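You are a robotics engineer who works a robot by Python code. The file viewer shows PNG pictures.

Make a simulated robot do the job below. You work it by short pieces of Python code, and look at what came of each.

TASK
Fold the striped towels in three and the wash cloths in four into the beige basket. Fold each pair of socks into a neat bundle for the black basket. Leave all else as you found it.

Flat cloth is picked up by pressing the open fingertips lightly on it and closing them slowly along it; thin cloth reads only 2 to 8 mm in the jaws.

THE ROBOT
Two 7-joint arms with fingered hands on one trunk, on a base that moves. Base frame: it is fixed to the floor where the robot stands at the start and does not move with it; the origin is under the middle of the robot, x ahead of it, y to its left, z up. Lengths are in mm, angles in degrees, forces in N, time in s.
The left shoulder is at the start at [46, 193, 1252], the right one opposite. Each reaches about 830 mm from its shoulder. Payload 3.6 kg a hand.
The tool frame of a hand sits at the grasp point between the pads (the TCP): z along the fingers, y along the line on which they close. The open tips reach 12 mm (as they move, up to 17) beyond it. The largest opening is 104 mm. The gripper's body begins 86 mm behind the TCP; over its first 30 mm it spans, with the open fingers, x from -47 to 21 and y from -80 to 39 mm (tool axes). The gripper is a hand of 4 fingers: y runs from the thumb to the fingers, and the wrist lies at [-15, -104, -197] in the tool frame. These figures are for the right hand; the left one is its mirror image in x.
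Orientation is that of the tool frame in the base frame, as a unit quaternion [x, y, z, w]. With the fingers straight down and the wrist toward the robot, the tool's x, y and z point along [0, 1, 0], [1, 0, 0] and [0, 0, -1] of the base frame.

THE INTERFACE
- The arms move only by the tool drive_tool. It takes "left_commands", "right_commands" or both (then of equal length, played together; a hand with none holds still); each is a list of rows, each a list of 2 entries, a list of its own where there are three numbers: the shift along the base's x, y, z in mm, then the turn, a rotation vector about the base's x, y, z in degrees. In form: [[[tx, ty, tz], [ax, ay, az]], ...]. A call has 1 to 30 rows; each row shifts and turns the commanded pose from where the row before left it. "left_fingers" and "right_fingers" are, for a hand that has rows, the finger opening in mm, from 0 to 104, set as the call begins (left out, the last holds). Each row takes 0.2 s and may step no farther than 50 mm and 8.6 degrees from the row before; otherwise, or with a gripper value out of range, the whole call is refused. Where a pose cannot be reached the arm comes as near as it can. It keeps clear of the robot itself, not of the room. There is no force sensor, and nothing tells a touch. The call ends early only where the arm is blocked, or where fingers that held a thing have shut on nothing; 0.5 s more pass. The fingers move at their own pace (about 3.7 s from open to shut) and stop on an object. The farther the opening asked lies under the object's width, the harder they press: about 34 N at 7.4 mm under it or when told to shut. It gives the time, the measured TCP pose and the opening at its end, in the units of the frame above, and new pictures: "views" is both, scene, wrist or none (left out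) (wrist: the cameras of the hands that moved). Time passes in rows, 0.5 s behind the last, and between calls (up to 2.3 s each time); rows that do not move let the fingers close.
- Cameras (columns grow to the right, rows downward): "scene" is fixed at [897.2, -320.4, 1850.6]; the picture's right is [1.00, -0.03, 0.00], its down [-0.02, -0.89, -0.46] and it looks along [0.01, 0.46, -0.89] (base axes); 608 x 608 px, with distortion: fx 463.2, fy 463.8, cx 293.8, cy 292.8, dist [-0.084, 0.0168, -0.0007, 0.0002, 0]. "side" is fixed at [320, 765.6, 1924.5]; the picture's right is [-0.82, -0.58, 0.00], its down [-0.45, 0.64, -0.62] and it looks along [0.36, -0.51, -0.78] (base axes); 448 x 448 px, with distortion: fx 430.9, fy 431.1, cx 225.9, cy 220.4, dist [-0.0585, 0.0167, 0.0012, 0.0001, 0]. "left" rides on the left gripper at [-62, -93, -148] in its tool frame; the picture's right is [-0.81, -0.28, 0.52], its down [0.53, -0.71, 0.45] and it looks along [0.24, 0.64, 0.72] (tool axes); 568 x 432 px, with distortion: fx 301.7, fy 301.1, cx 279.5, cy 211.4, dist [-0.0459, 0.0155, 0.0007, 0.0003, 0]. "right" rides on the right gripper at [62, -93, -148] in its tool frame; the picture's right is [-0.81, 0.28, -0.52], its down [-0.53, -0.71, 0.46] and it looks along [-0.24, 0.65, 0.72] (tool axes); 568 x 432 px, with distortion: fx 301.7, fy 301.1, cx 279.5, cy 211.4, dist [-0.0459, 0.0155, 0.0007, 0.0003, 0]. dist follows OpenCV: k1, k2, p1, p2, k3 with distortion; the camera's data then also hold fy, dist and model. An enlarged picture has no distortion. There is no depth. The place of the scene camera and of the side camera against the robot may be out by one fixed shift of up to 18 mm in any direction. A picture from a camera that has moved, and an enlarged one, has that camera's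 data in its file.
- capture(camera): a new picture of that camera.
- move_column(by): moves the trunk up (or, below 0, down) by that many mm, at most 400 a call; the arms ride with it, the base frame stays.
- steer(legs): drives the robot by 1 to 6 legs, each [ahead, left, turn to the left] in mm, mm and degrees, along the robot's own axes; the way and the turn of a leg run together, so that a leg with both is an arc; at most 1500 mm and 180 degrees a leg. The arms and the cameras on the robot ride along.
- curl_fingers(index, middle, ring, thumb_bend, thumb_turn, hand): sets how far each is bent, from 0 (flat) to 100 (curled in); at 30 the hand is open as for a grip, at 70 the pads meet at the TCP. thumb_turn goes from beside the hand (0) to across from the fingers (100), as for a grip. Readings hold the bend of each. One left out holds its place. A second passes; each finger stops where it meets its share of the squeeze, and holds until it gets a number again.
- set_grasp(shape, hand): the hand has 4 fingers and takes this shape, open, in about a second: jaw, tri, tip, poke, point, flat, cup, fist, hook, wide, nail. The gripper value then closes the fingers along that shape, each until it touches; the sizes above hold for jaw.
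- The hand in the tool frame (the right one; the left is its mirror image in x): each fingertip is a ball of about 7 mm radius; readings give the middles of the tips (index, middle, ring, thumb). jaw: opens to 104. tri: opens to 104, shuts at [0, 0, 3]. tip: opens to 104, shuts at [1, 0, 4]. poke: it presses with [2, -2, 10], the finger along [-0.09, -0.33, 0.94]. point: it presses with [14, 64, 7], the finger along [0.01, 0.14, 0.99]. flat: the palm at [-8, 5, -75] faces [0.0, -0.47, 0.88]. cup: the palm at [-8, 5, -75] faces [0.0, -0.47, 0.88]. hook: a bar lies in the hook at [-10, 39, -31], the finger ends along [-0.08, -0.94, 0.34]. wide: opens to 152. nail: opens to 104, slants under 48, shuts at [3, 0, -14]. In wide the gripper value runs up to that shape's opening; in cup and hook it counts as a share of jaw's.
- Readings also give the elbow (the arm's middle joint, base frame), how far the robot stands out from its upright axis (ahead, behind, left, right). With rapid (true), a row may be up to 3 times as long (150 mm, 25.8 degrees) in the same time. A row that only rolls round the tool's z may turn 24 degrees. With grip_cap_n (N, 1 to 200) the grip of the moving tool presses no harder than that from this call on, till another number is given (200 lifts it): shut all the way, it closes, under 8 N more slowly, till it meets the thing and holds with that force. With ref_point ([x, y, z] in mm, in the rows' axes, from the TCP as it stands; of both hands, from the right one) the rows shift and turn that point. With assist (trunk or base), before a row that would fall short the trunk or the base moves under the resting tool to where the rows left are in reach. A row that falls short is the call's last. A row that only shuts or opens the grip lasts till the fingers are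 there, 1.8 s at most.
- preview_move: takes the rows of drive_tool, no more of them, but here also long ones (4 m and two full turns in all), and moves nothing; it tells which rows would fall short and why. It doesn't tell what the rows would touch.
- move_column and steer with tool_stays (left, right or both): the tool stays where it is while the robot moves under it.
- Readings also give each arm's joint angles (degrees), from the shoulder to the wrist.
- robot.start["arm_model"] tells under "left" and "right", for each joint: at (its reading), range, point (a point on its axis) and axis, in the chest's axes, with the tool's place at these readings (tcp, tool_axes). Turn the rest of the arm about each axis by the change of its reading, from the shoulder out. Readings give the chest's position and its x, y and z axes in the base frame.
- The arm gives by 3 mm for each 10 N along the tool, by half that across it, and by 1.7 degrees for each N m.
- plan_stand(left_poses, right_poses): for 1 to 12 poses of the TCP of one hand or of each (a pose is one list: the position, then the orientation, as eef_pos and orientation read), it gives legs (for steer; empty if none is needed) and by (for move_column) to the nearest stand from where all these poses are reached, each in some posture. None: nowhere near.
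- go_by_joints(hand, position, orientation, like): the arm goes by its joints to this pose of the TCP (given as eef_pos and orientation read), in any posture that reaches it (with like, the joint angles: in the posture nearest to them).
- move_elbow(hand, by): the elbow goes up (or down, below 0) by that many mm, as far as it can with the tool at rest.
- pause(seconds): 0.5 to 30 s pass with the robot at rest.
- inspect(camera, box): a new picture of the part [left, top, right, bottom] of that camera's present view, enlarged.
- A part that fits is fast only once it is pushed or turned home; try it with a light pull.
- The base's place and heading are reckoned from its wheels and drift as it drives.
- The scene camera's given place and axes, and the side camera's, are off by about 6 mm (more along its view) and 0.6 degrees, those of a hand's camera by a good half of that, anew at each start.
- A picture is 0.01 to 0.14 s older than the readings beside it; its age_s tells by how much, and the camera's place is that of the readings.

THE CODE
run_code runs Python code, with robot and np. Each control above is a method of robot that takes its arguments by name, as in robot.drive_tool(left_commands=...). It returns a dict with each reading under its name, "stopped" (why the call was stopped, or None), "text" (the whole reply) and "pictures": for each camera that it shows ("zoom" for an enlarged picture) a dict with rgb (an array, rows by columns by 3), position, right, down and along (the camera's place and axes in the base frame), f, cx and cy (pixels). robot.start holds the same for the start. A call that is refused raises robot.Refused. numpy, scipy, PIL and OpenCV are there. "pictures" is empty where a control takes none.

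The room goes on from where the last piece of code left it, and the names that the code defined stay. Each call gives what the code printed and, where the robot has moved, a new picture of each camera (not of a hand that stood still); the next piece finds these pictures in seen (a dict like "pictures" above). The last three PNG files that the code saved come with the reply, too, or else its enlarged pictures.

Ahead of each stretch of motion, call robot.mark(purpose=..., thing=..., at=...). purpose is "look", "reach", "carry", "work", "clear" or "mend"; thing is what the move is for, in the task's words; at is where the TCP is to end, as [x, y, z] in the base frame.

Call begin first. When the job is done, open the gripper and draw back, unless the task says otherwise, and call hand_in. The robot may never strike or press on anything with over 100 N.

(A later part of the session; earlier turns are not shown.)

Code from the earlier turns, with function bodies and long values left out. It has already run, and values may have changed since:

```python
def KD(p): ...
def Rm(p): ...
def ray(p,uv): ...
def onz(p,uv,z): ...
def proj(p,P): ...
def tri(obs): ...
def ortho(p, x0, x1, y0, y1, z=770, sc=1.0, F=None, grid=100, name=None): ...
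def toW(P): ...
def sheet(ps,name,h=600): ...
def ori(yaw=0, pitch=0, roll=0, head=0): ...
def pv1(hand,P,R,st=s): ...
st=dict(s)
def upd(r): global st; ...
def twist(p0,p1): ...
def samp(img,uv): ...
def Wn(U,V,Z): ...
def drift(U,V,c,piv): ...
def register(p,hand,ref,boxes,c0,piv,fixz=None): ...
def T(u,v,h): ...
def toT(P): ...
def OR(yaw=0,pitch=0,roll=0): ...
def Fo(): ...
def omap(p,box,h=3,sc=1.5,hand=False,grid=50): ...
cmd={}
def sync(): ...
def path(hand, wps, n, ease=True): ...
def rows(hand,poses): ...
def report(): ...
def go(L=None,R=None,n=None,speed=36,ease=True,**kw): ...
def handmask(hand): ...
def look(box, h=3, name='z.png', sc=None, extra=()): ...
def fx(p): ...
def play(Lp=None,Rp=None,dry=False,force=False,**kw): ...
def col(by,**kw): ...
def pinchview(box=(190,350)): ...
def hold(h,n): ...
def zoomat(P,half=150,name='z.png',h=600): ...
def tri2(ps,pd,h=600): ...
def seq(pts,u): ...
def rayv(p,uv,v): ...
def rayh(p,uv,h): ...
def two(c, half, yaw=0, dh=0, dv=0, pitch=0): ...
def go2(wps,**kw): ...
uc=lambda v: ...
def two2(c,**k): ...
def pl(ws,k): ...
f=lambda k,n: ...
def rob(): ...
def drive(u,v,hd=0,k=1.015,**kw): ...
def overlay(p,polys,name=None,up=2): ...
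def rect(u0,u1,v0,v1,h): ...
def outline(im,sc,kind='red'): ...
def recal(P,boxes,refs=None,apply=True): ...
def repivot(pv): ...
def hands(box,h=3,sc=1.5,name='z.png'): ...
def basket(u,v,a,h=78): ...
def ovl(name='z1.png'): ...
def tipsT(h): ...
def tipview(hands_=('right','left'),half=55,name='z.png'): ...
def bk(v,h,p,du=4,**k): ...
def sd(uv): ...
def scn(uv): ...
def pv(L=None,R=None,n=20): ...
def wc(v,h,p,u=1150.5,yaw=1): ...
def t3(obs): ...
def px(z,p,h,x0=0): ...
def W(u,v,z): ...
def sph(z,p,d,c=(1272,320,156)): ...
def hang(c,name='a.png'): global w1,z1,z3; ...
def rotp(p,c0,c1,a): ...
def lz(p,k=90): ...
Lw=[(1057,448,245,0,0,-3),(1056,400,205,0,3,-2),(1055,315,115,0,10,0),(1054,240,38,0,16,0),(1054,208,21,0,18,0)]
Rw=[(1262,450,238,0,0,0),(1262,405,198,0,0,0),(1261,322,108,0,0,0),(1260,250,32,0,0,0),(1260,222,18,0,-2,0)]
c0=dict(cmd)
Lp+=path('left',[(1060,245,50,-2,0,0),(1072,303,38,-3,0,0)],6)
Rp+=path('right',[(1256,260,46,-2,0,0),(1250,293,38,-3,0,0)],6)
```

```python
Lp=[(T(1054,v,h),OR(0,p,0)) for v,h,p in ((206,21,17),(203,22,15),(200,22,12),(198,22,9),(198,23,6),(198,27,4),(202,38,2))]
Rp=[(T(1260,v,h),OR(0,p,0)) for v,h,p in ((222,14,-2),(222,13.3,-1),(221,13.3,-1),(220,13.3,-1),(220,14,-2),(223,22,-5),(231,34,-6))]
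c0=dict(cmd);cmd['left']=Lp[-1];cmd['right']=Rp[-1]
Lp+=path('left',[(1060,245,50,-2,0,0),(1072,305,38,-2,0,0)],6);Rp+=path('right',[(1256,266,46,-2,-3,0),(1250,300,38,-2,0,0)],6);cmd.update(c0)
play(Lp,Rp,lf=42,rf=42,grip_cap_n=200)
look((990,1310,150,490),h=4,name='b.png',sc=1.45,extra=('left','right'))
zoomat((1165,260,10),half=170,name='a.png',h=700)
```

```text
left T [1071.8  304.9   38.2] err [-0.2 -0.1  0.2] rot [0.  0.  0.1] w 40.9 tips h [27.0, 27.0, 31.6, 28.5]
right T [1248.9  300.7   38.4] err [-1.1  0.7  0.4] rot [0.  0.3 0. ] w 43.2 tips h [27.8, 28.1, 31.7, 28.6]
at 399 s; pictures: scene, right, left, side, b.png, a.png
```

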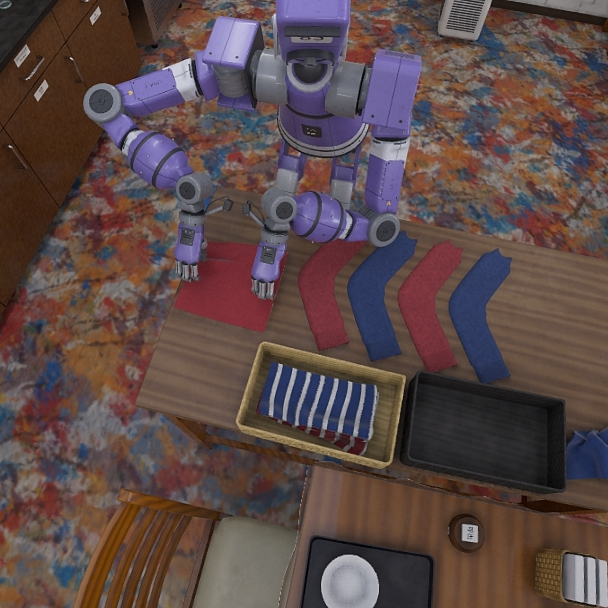

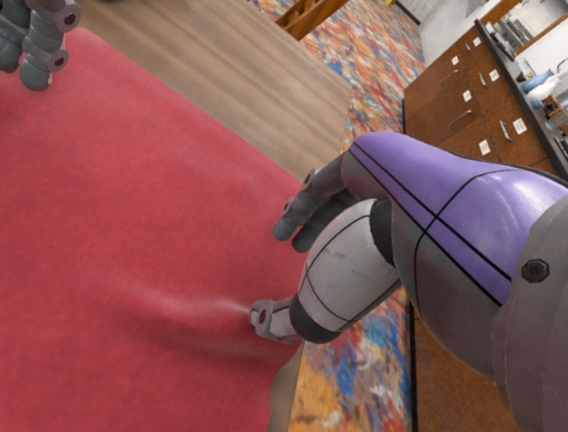

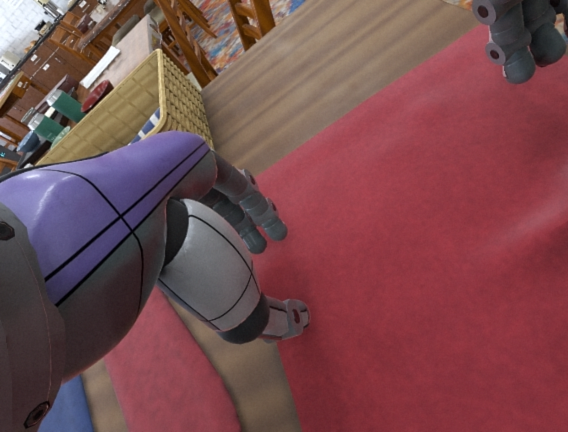

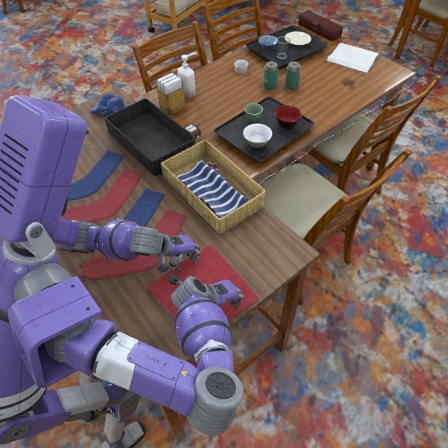

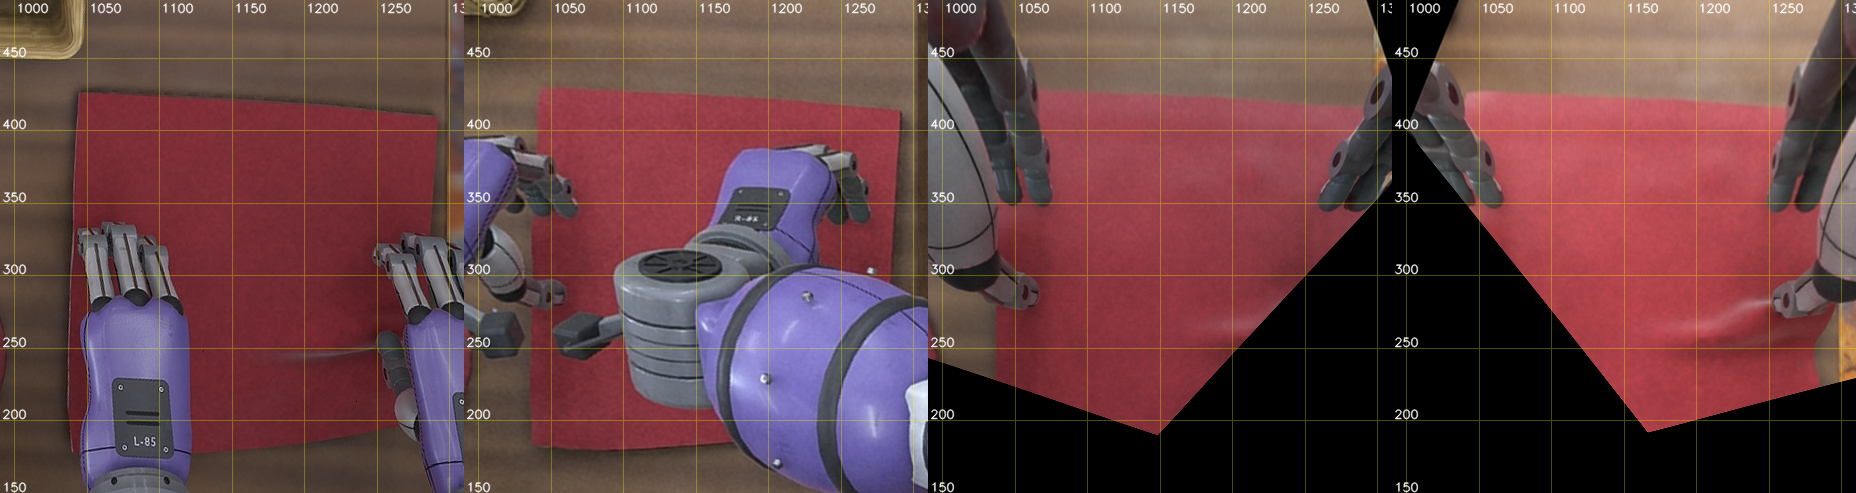

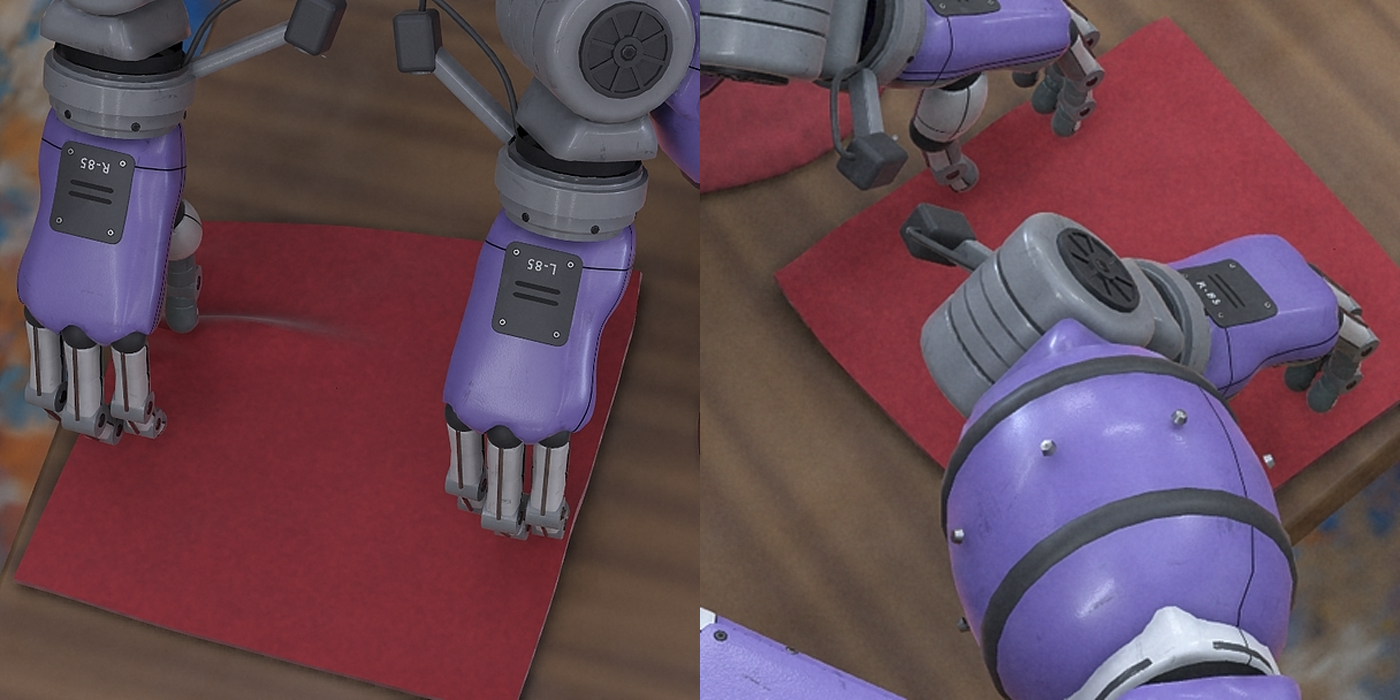

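```python
robot.mark(purpose="reach",thing="red wash cloth",at=list(map(float,T(1250,299,12))))
go([(1073,302.5,12.6,-2,0,0)],[(1251,299,12.4,-2,0,0)],n=4)
look((990,1310,150,490),h=4,name='b.png',sc=1.45,extra=('left','right'))
print(np.round(tipsT('left')),np.round(tipsT('right')))
```

```text
left T [1072.4  302.5   14.2] err [-0.6 -0.   1.6] rot [-0.3  0.   0.1] w 41.5 tips h [3.2, 3.2, 7.8, 4.3]
right T [1250.2  299.9   13.9] err [-0.8  0.9  1.5] rot [-0.1  0.2  0. ] w 43.2 tips h [3.3, 2.7, 7.2, 4.0]
[[1079.  331.   10.]
 [1063.  331.   10.]
 [1045.  331.   15.]
 [1072.  274.   11.]] [[1245.  328.   10.]
 [1262.  327.   10.]
 [1278.  329.   14.]
 [1248.  271.   11.]]
at 400 s; pictures: scene, right, left, side, b.png
```

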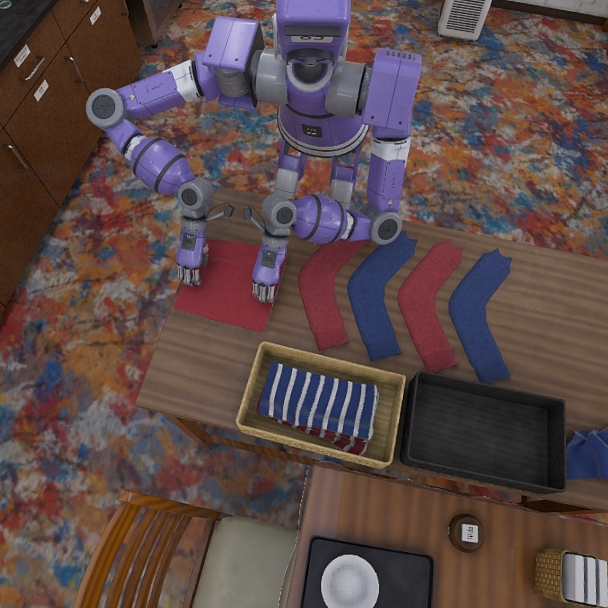

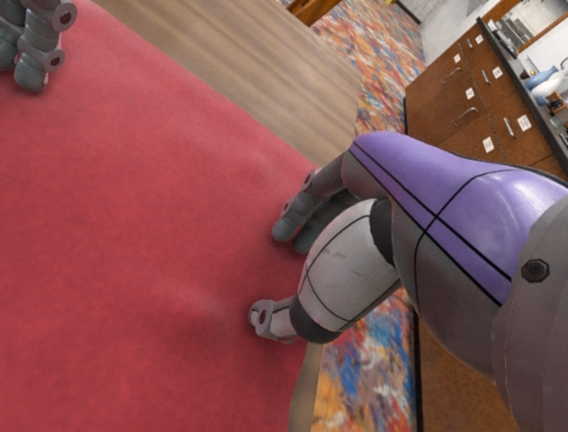

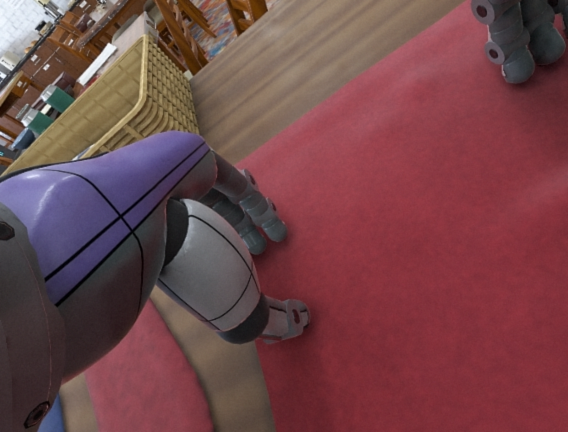

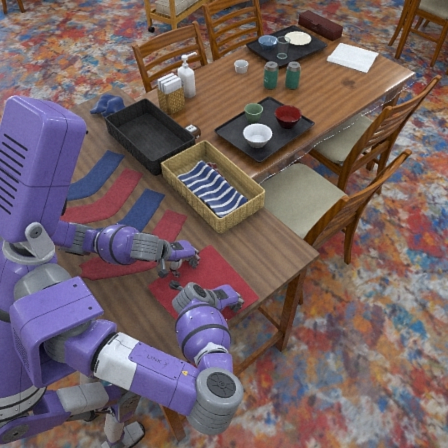

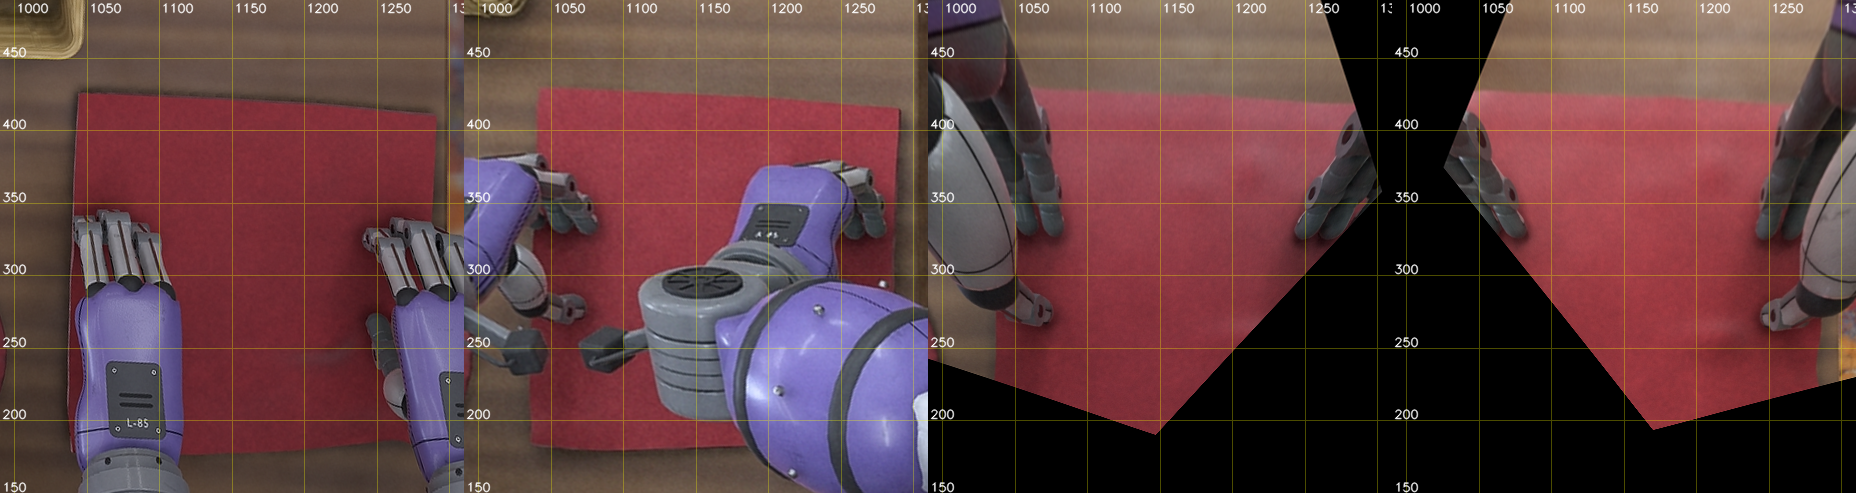

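```python
play(None,[(T(1251,v,h),OR(-2,0,0)) for v,h in ((299,19),(292,19),(292,12.4),(292,12.4))])
look((990,1310,150,490),h=4,name='a.png',sc=1.45,extra=('left','right'))
```

```text
left T [1072.8  302.4   14.2] err [-0.2 -0.1  1.6] rot [-0.2  0.   0. ] w 41.2 tips h [3.8, 3.1, 7.7, 4.4]
right T [1250.2  292.5   13.8] err [-0.8  0.5  1.4] rot [-0.1  0.2  0. ] w 42.9 tips h [3.2, 3.3, 7.1, 3.9]
at 401 s; pictures: scene, right, side, a.png
```

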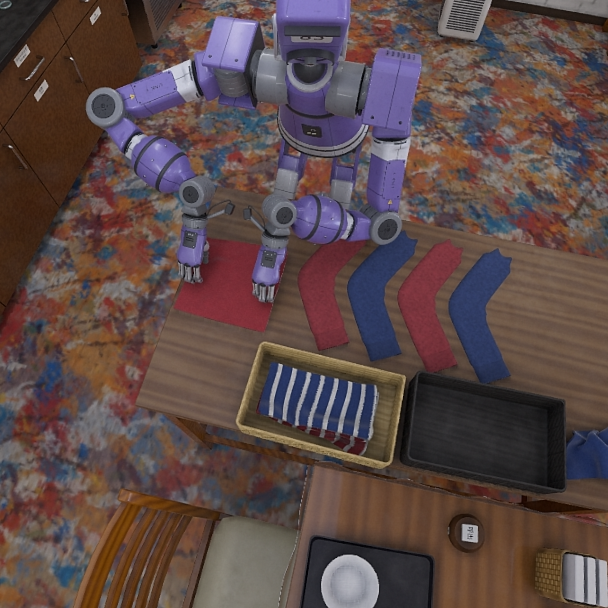

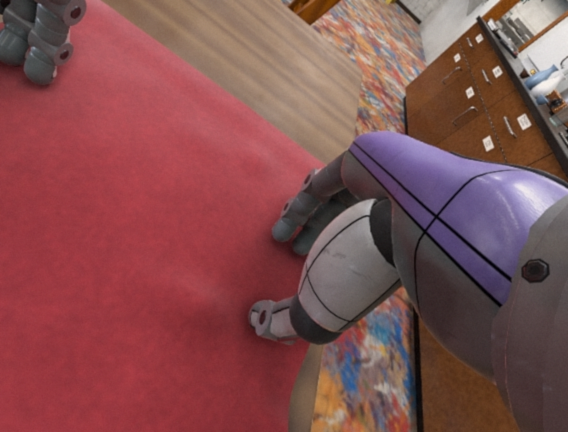

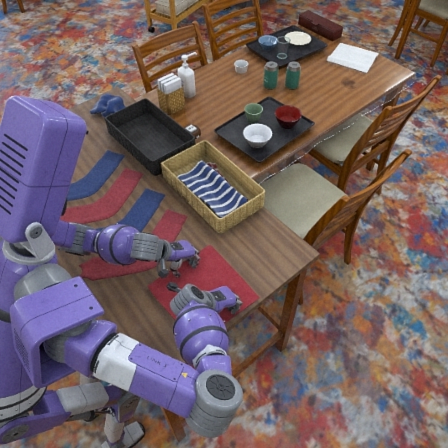

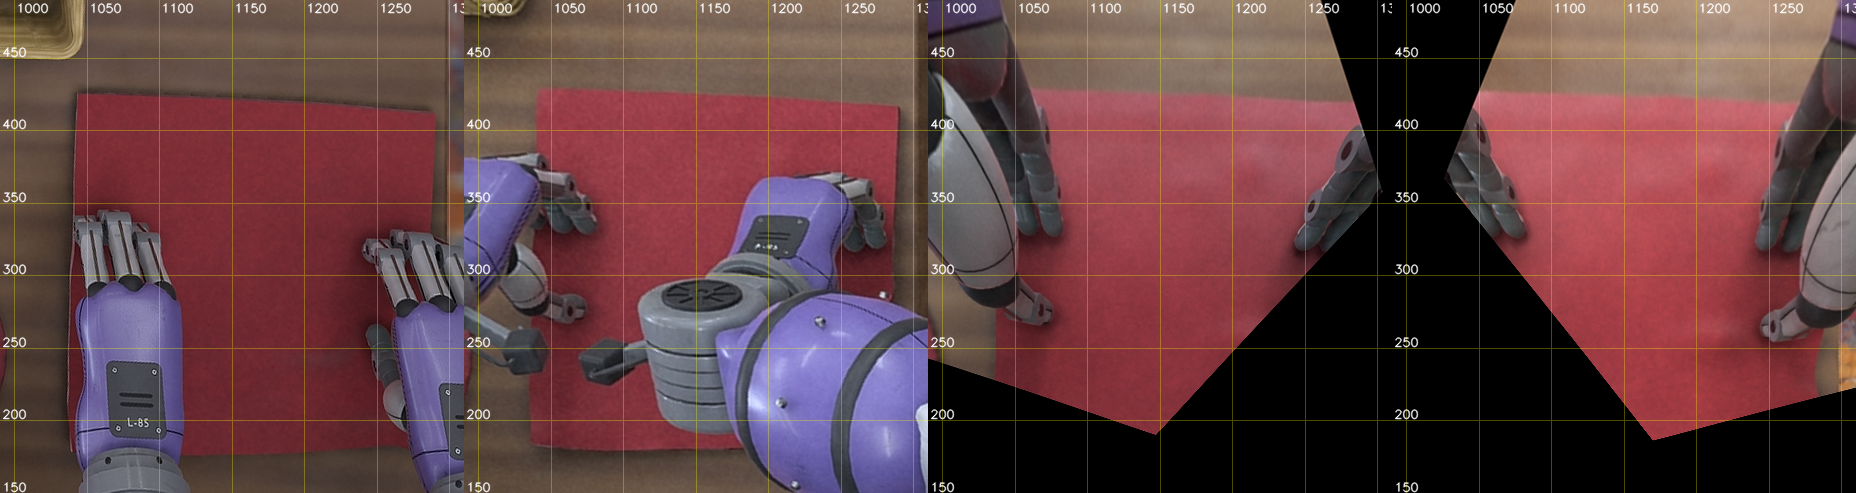

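```python
robot.mark(purpose="work",thing="red wash cloth",at=list(map(float,T(1251,293,12))))
n=10
play([(T(1073,302.5,12.6-0.5*f(k,3)),OR(-2,0,0)) for k in range(1,n+1)],[(T(1251,292.5,12.4-0.5*f(k,3)),OR(-2,0,0)) for k in range(1,n+1)],lf=0,rf=0)
look((990,1310,150,490),h=4,name='a.png',sc=1.45,extra=('left','right'))
hw=89.1
def wd(c,ang,s,h,p):
    a=np.radians(ang);return two((c[0]-np.sin(a)*s,c[1]+np.cos(a)*s,h),hw,ang,pitch=p)
def pv2(ws,n=30): pv([w[0] for w in ws],[w[1] for w in ws],n)
for ang,c in ((-60,(1118,318)),(-45,(1118,310)),(45,(1215,320)),(60,(1215,330))):
    print(ang);pv2([wc(300,60,0,1162,-3),wd(c,ang,135,150,5),wd(c,ang,82,94,16),wd(c,ang,0,21,20)])
```

```text
left T [1072.9  301.6   14.2] err [-0.1 -0.9  2.1] rot [-0.1  0.   0. ] w 0.0 tips h [3.3, 3.3, 7.1, 3.4]
right T [1249.5  293.3   14.3] err [-1.5  0.8  2.4] rot [-0.1  0.2  0.1] w 0.0 tips h [2.5, 3.4, 6.6, 1.9]
-60
every row is in reach
-45
every row is in reach
45
left hand would fall short: row 30 (row 30: joint 2, 6 at its end (1 is at the shoulder); short by 16.0 mm and 1.0 degrees; no clear posture reaches the last pose from here; it does with the base 0.0 mm ahead and -100.0 to the left; it does with the tool turned by [-14.0, 2.0, -4.0] degrees about the base axes; with assist the robot looks for a place from which the rows are in reach)
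60
left hand would fall short: row 26, 27, 28, 29, 30 (row 26: the arm would meet the robot's body; short by 4.0 mm and 0.0 degrees; no clear posture reaches the last pose from here; it does with the base -71.0 mm ahead and -71.0 to the left and the trunk moved by -150.0; it does with the tool turned by [-21.0, 18.0, -10.0] degrees about the base axes; with assist the robot looks for a place from which the rows are in reach)
at 406 s; pictures: scene, right, left, side, a.png
```

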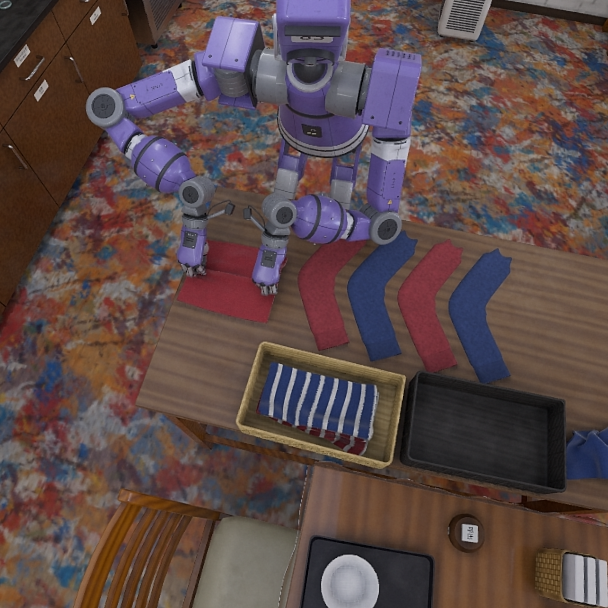

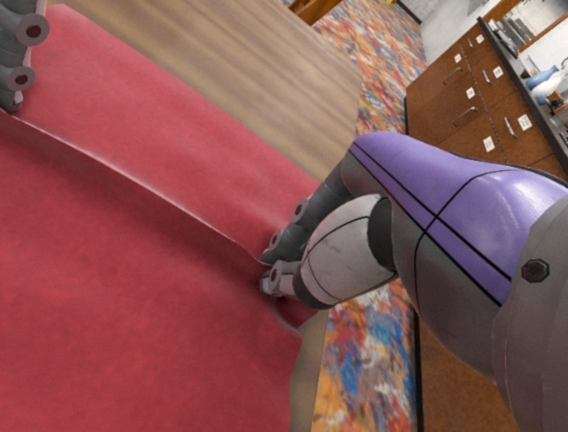

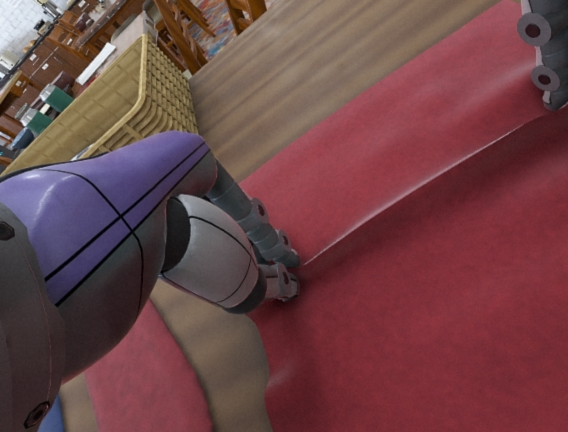

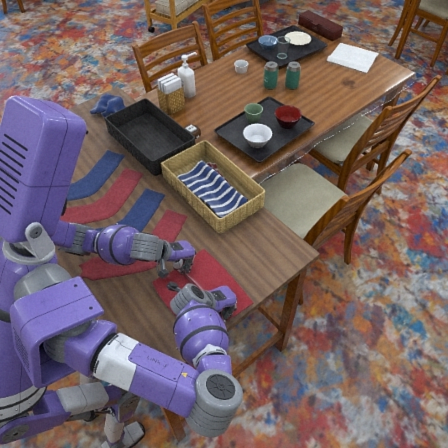

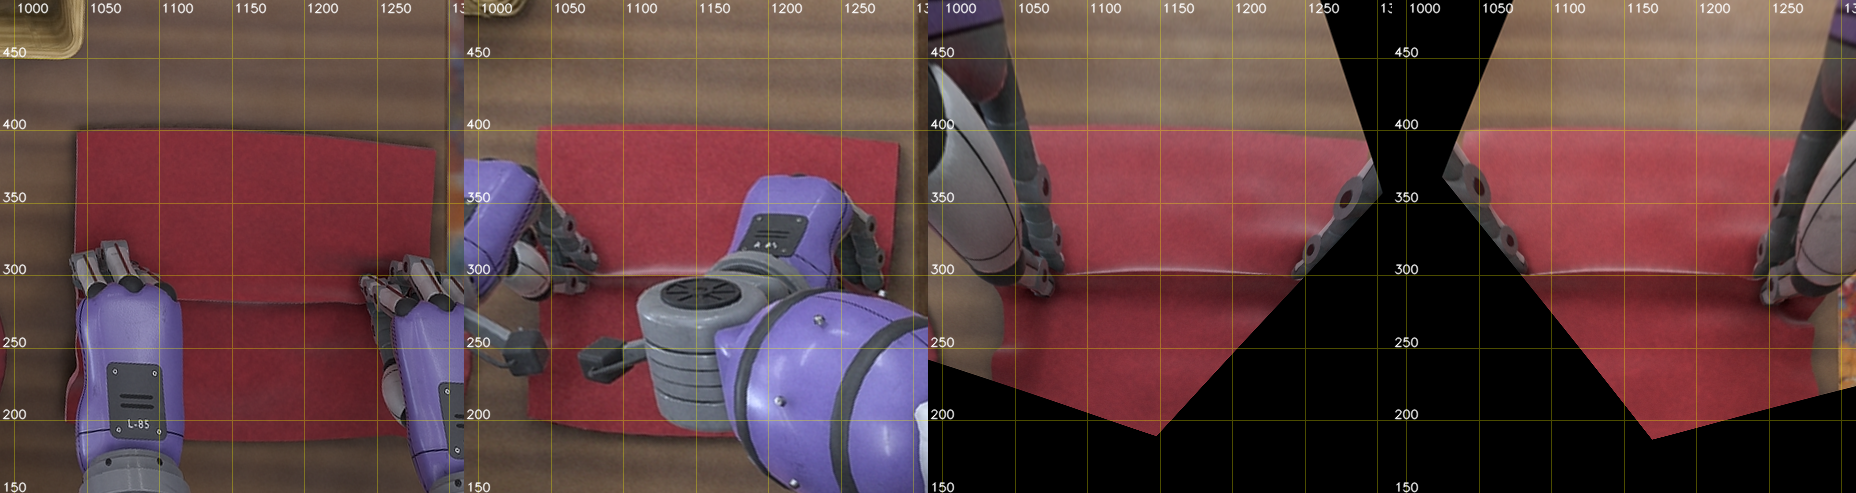

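```python
for ang,c in ((-70,(1112,325)),(-80,(1108,330)),(-90,(1105,335))):
    print(ang);pv2([wc(300,60,0,1162,-3),wd(c,ang,135,150,5),wd(c,ang,82,94,16),wd(c,ang,0,21,20)])
def cl(c,half,ang,pitch=0,yo=10,ro=9,dh=0):
    # two hands close together: wrists leaning outward
    a=np.radians(ang);e=np.array([np.cos(a),np.sin(a),0])*half;c=np.array(c,float)
    return tuple(c-e-[0,0,dh/2])+(ang-yo,pitch,-ro),tuple(c+e+[0,0,dh/2])+(ang+yo,pitch,ro)
for ang in (30,20,0):
  for half,yo,ro in ((42,10,9),(42,8,8),(42,12,12),(45,10,9)):
    print(ang,half,yo,ro,end=': ');pv2([cl((1170,345,60),60,ang,0,yo,ro),cl((1170,345,16),half,ang,0,yo,ro)])
```

```text
-70
right hand would fall short: row 25, 26, 27, 28, 29, 30 (row 25: joint 6, 7 at its end (1 is at the shoulder); short by 15.0 mm and 1.0 degrees; the last pose is in reach with the trunk moved by -150.0 mm; with assist the robot looks for a place from which the rows are in reach)
-80
right hand would fall short: row 23, 24, 25, 26, 27, 28, 29, 30 (row 23: joint 6, 7 at its end (1 is at the shoulder); short by 24.0 mm and 3.0 degrees; the last pose is in reach with the trunk moved by -150.0 mm; with assist the robot looks for a place from which the rows are in reach)
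-90
right hand would fall short: row 22, 23, 24, 26, 28 (row 22: joint 3, 7 at its end (1 is at the shoulder); short by 9.0 mm and 2.0 degrees; the last pose is in reach with the trunk moved by -150.0 mm; with assist the robot looks for a place from which the rows are in reach)
30 42 10 9: every row is in reach
30 42 8 8: every row is in reach
30 42 12 12: every row is in reach
30 45 10 9: every row is in reach
20 42 10 9: every row is in reach
20 42 8 8: every row is in reach
20 42 12 12: every row is in reach
20 45 10 9: every row is in reach
0 42 10 9: every row is in reach
0 42 8 8: every row is in reach
0 42 12 12: every row is in reach
0 45 10 9: every row is in reach
at 406 s; pictures: scene, side
```

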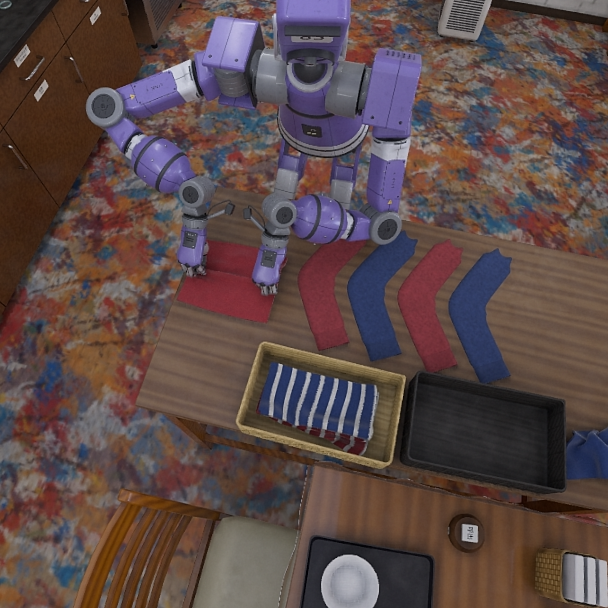

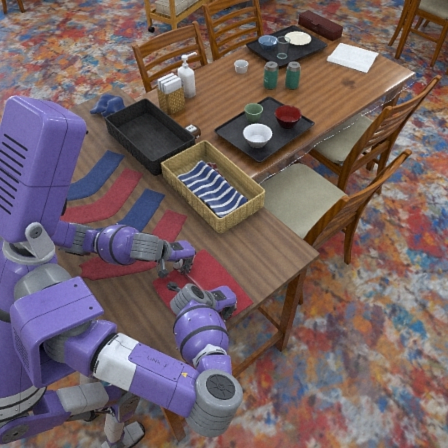

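```python
for half,yo,ro in ((42,0,0),(42,4,4),(60,0,0),(70,0,0),(76,0,0)):
    print(half,yo,ro,end=': ');pv2([cl((1170,345,60),85,30,0,yo,ro),cl((1170,345,16),half,30,0,yo,ro)])
c=(1120,318);ang=-58
go2([wc(300,50,0,1162,-3.2),wc(318,112,2,1172,-12),wc(350,146,4,1200,-35),wd(c,ang,130,150,5)],speed=38)
zoomat((1230,385,80),half=170,name='a.png',h=700)
```

```text
42 0 0: left hand would fall short: row 29 (row 29: the arm would meet the robot's body; short by 3.0 mm and 0.0 degrees; the last pose is in reach with the trunk moved by -50.0 mm; with assist the robot looks for a place from which the rows are in reach)
42 4 4: every row is in reach
60 0 0: every row is in reach
70 0 0: every row is in reach
76 0 0: every row is in reach
left T [1182.8  461.9  150.1] err [-0.2 -0.5  0.1] rot [-0.3  0.2  0.1] w 0.0 tips h [139.5, 139.3, 142.9, 139.5]
right T [1275.8  311.9  151. ] err [-1.6  0.6  1. ] rot [ 0.3 -0.   0.1] w 0.0 tips h [139.6, 140.8, 143.2, 140.4]
at 409 s; pictures: scene, right, left, side, a.png
```

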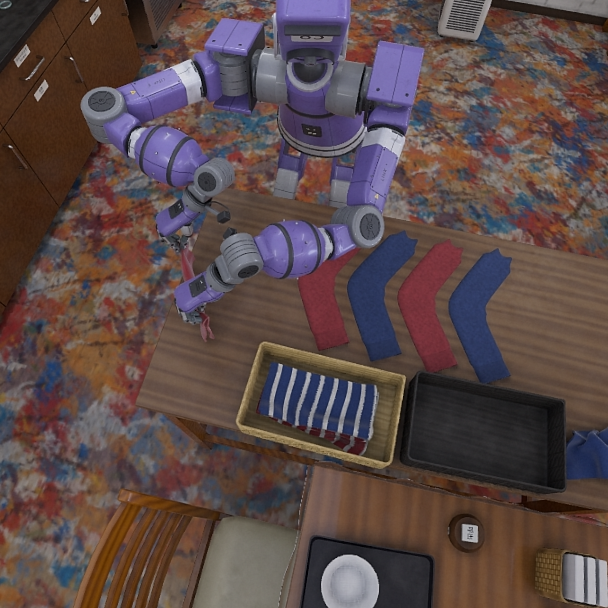

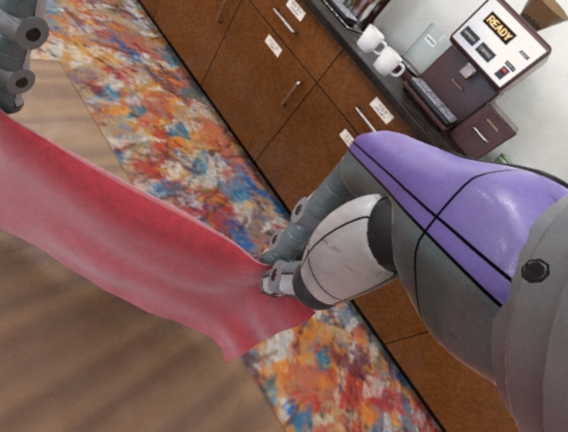

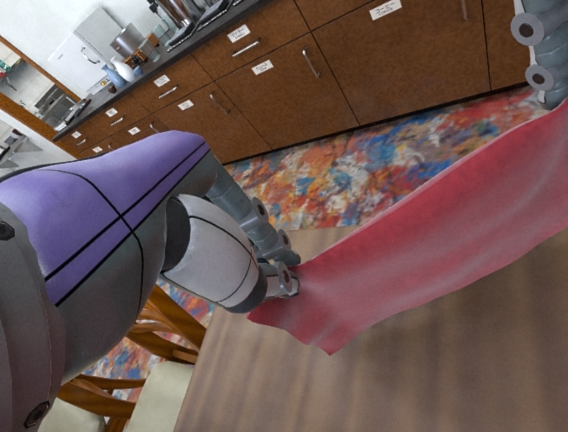

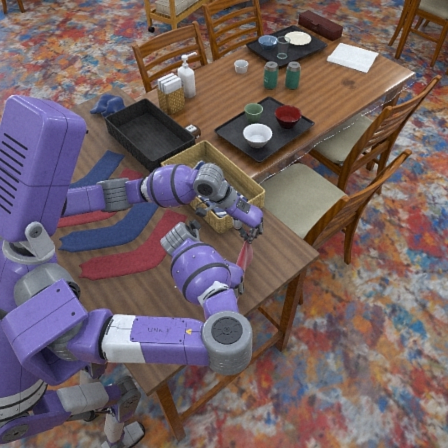

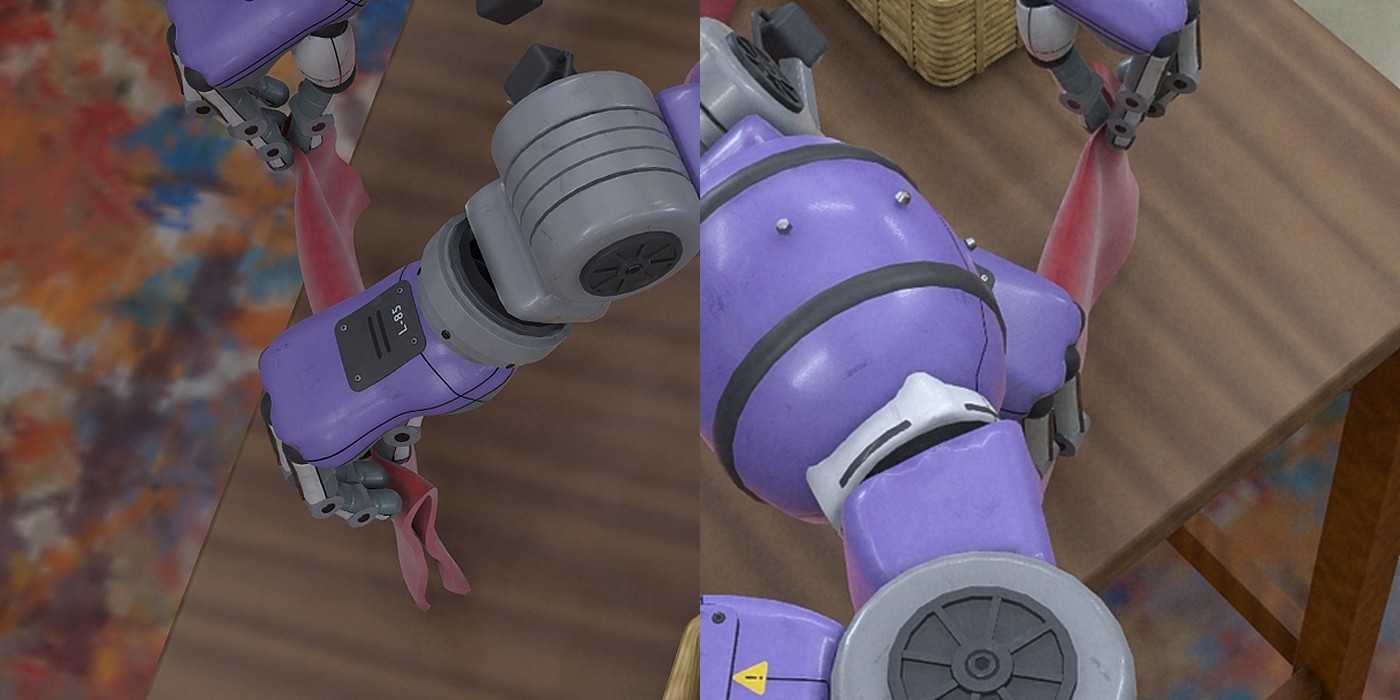

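```python
go2([wd(c,ang,110,122,11),wd(c,ang,76,94,16),wd(c,ang,38,56,19),wd(c,ang,8,27,20),wd(c,ang,-2,21,20)],n=12)
look((990,1310,180,520),h=8,name='b.png',sc=1.45,extra=('left','right'))
```

```text
Traceback (most recent call last):
  File "code165", line 1, in <module>
    go2([wd(c,ang,110,122,11),wd(c,ang,76,94,16),wd(c,ang,38,56,19),wd(c,ang,8,27,20),wd(c,ang,-2,21,20)],n=12)
    ~~~^^^^^^^^^^^^^^^^^^^^^^^^^^^^^^^^^^^^^^^^^^^^^^^^^^^^^^^^^^^^^^^^^^^^^^^^^^^^^^^^^^^^^^^^^^^^^^^^^^^^^^^^
  File "code54", line 6, in go2
    def go2(wps,**kw): return go([w[0] for w in wps],[w[1] for w in wps],**kw)
                              ~~^^^^^^^^^^^^^^^^^^^^^^^^^^^^^^^^^^^^^^^^^^^^^^
  File "code13", line 58, in go
    return play(path('left',L,n,ease) if L is not None else None,path('right',R,n,ease) if R is not None else None,**kw)
  File "code29", line 10, in play
    if 'every row' not in t: raise RuntimeError('not in reach: '+' | '.join(l for l in t.split('\n') if 'fingertips' not in l))
                             ^^^^^^^^^^^^^^^^^^^^^^^^^^^^^^^^^^^^^^^^^^^^^^^^^^^^^^^^^^^^^^^^^^^^^^^^^^^^^^^^^^^^^^^^^^^^^^^^^^
RuntimeError: not in reach: right hand would fall short: row 9, 10, 11 (row 9: joint 6, 7 at its end (1 is at the shoulder); short by 7.0 mm and 0.0 degrees; another posture of the arm reaches the last pose; with assist the robot looks for a place from which the rows are in reach)
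at 410 s; pictures: scene, side
```

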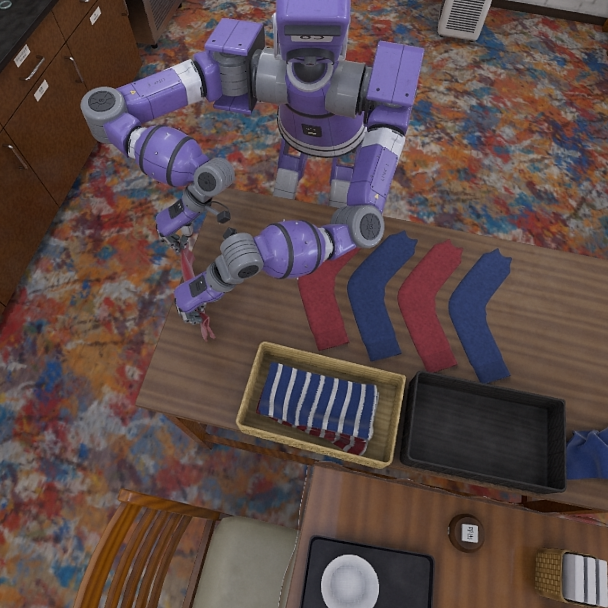

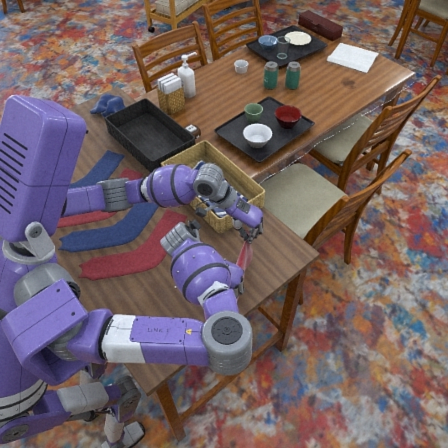

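```python
def wd2(s,h,p,dy):
    l,r_=wd(c,ang,s,h,p);return l,r_[:3]+(r_[3]+dy,)+r_[4:]
for dy,pm in ((8,20),(12,20),(8,14),(14,16)):
    ws=[wd2(110,122,11,dy*.3),wd2(76,94,pm*.8,dy*.7),wd2(38,56,pm*.95,dy),wd2(8,27,pm,dy),wd2(-2,21,pm,dy),wd2(0,40,10,dy)]
    print(dy,pm,end=': ');pv2(ws,14)
```

```text
8 20: right hand would fall short: row 11 (row 11: joint 6, 7 at its end (1 is at the shoulder); short by 9.0 mm and 0.0 degrees; another posture of the arm reaches the last pose; with assist the robot looks for a place from which the rows are in reach)
12 20: every row is in reach
8 14: every row is in reach
14 16: every row is in reach
at 410 s; pictures: scene, side
```

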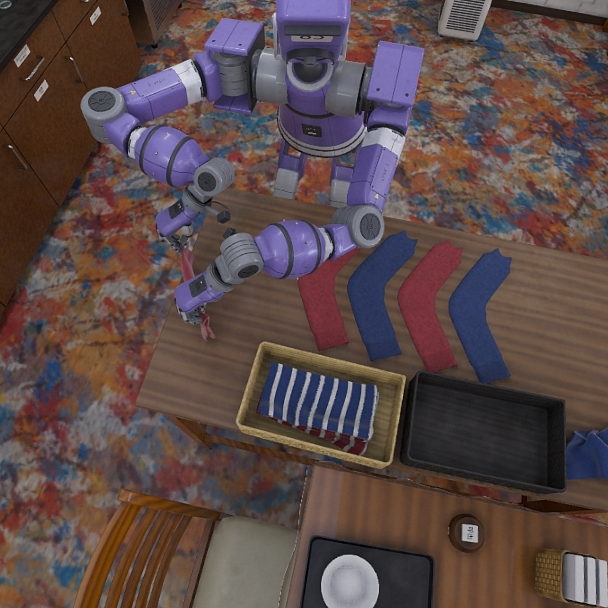

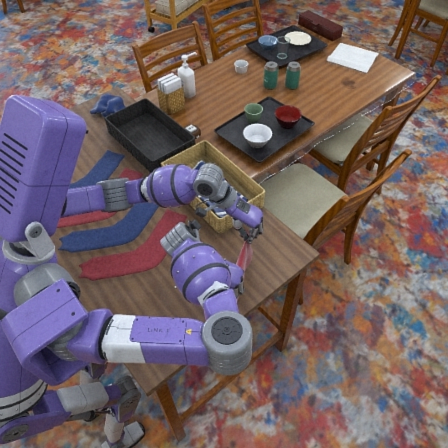

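```python
dy,pm=14,18
go2([wd2(110,122,11,dy*.3),wd2(76,94,pm*.8,dy*.7),wd2(38,56,pm*.95,dy),wd2(8,27,pm,dy),wd2(-2,21,pm,dy)],n=12)
look((990,1310,180,520),h=8,name='b.png',sc=1.45,extra=('left','right'))
```

```text
left T [1070.8  391.4   21.2] err [-0.3 -1.1  0.2] rot [ 0.1 -0.2  0. ] w 0.0 tips h [11.6, 11.6, 13.6, 8.6]
right T [1164.8  241.6   22. ] err [-0.7  0.2  1. ] rot [-0.2 -0.1 -0. ] w 0.0 tips h [11.9, 12.5, 13.6, 9.7]
at 412 s; pictures: scene, right, left, side, b.png
```

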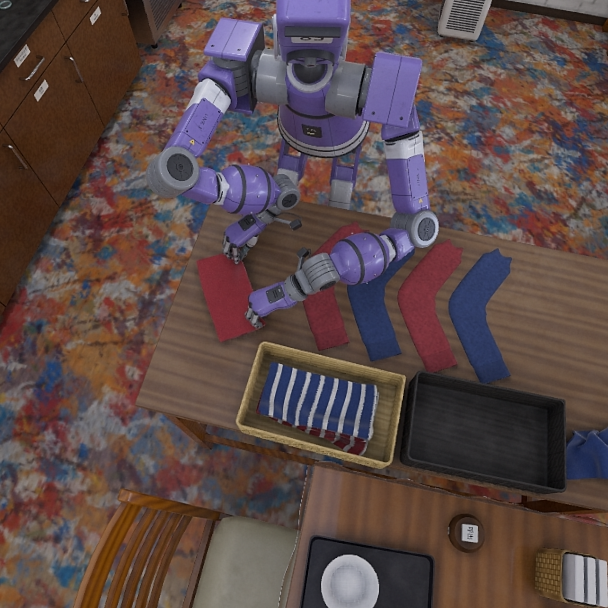

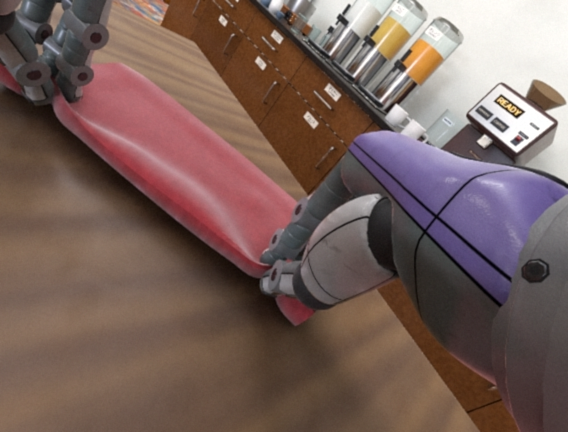

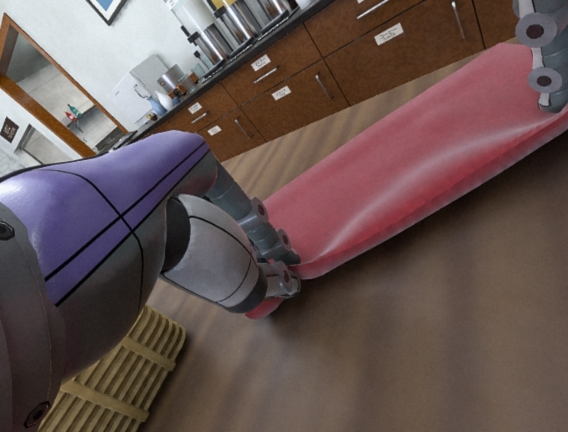

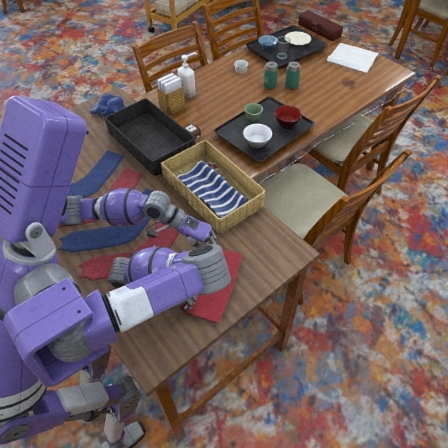

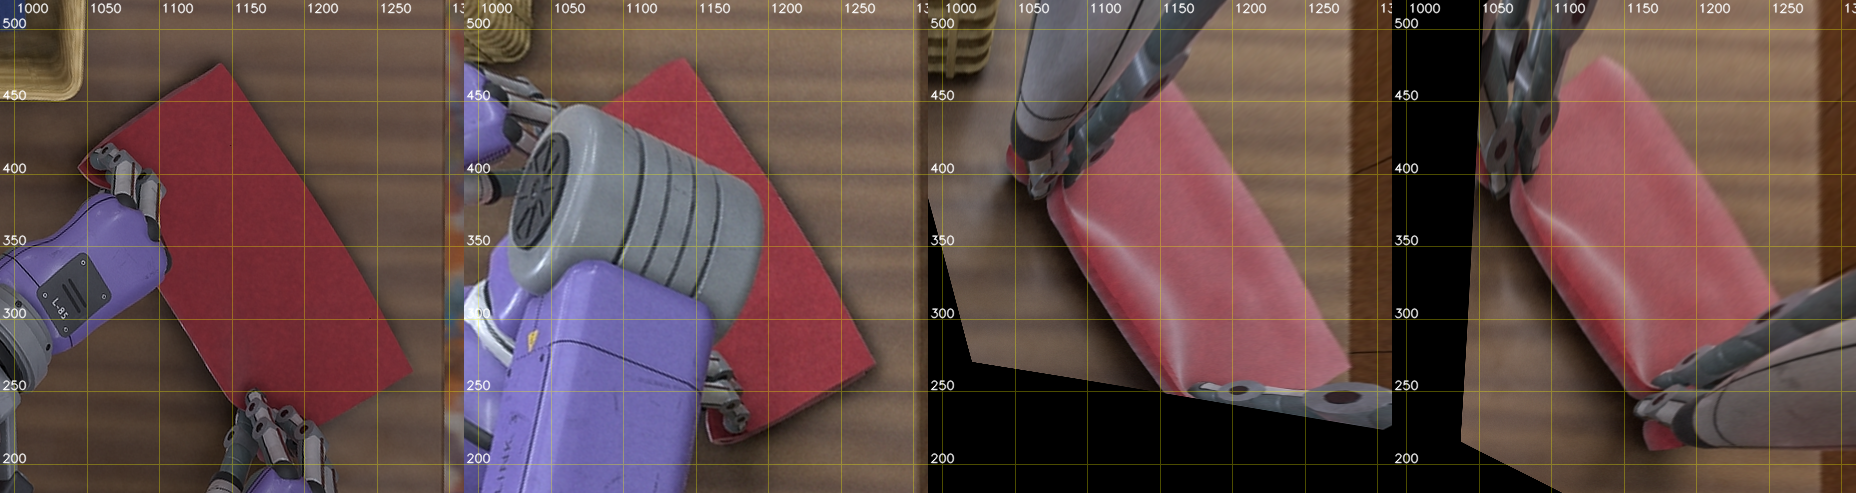

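```python
def hpts(hand,pose):
    s=1 if hand=='right' else -1;p,R_=pose
    cam=np.array([[s*65,-101,-157]]);arm=np.linspace([s*65,-101,-157],[s*5,-85,-160],4)
    body=np.array([[s*-11,y,z] for y,z in ((35,-95),(10,-108),(-20,-125),(-50,-145),(-80,-172),(-104,-197))])
    fing=np.array([[s*x,y,z] for x in (6,-11,-28) for y,z in ((38,0),(48,-30),(52,-60))]+[[0,-38,0],[0,-42,-30],[0,-45,-60]])
    Q=np.vstack([cam,arm[1:],body,fing]);rad=np.r_[21,[9]*3,[34,36,36,36,42,46],[10]*9,[9,12,20]]
    return p+R_.apply(Q),rad
def gap(Lp,Rp):
    out=[]
    for a,b in zip(Lp,Rp):
        A,ra=hpts('left',a);B,rb=hpts('right',b);d=np.linalg.norm(A[:,None]-B[None],axis=2)-ra[:,None]-rb[None];out.append(round(d.min()))
    return out
def chain(hand,first,wps,n,ease=True):
    c0=cmd[hand];cmd[hand]=first[-1] if first else c0
    try: return first+path(hand,wps,n,ease)
    finally: cmd[hand]=c0
cc=(1157,339);a2=32
rel=[wd2(-2,22,18,14),wd2(-2,25,17,14),wd2(-2,30,14,14),wd2(0,39,10,14),wd2(6,50,6,14)]
mid=[two((1140,335,68),88,-28,pitch=2),cl(cc+(64,),72,8,2,8,6),cl(cc+(48,),43,a2,2.4,10,11)]
mid[0]=(mid[0][0],mid[0][1][:3]+(-16,2,0))
Lp=chain('left',pl(rel,0),[w[0] for w in mid],15);Rp=chain('right',pl(rel,1),[w[1] for w in mid],15)
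print(gap(Lp,Rp));play(Lp,Rp,dry=True);print(max(np.linalg.norm(x[1]) for x in rows('left',Lp)+rows('right',Rp)))
```

```text
[44, 43, 42, 40, 37, 38, 38, 39, 40, 39, 38, 38, 38, 39, 42, 41, 35, 28, 21, 15]
every row is in reach
7.672236049549049
at 412 s; pictures: scene, side
```

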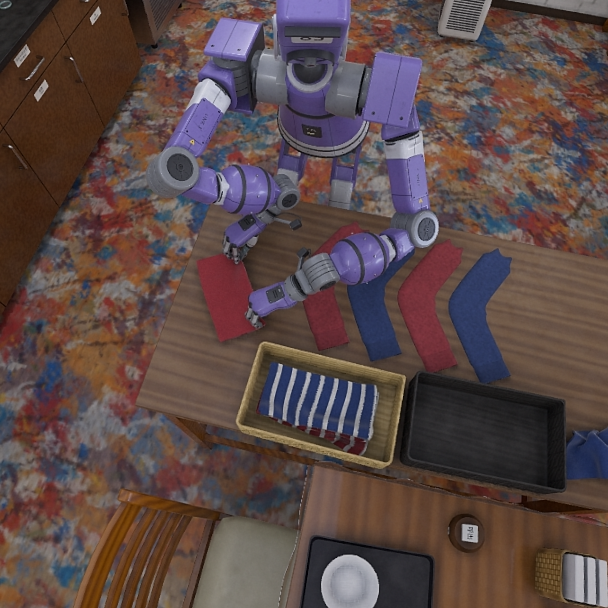

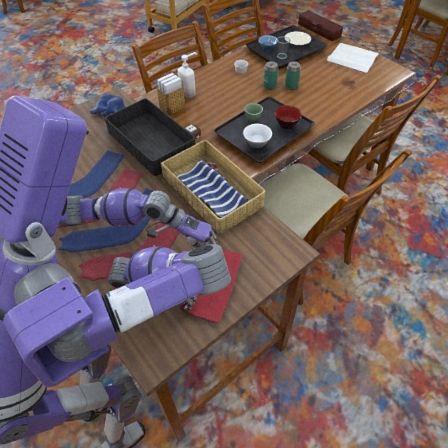

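```python
robot.mark(purpose="reach",thing="red wash cloth",at=list(map(float,T(1193,362,16))))
play(Lp,Rp,lf=58,rf=58)
look((1010,1300,180,500),h=7,name='b.png',sc=1.6,extra=('left','right'))
zoomat((1160,330,60),half=170,name='a.png',h=700)
print(np.round(tipsT('left')),np.round(tipsT('right')))
```

```text
left T [1120.4  315.8   47.9] err [-0.2 -0.4 -0.1] rot [-0.   0.1  0.1] w 58.6 tips h [39.9, 36.6, 37.3, 36.9]
right T [1192.2  362.5   48.2] err [-1.2  0.7  0.2] rot [-0.1 -0.   0.1] w 57.7 tips h [40.3, 36.9, 37.6, 37.1]
[[1113.  352.   47.]
 [1098.  346.   44.]
 [1081.  340.   44.]
 [1135.  282.   44.]] [[1162.  385.   47.]
 [1174.  396.   44.]
 [1189.  408.   45.]
 [1217.  335.   44.]]
at 417 s; pictures: scene, right, left, side, b.png, a.png
```

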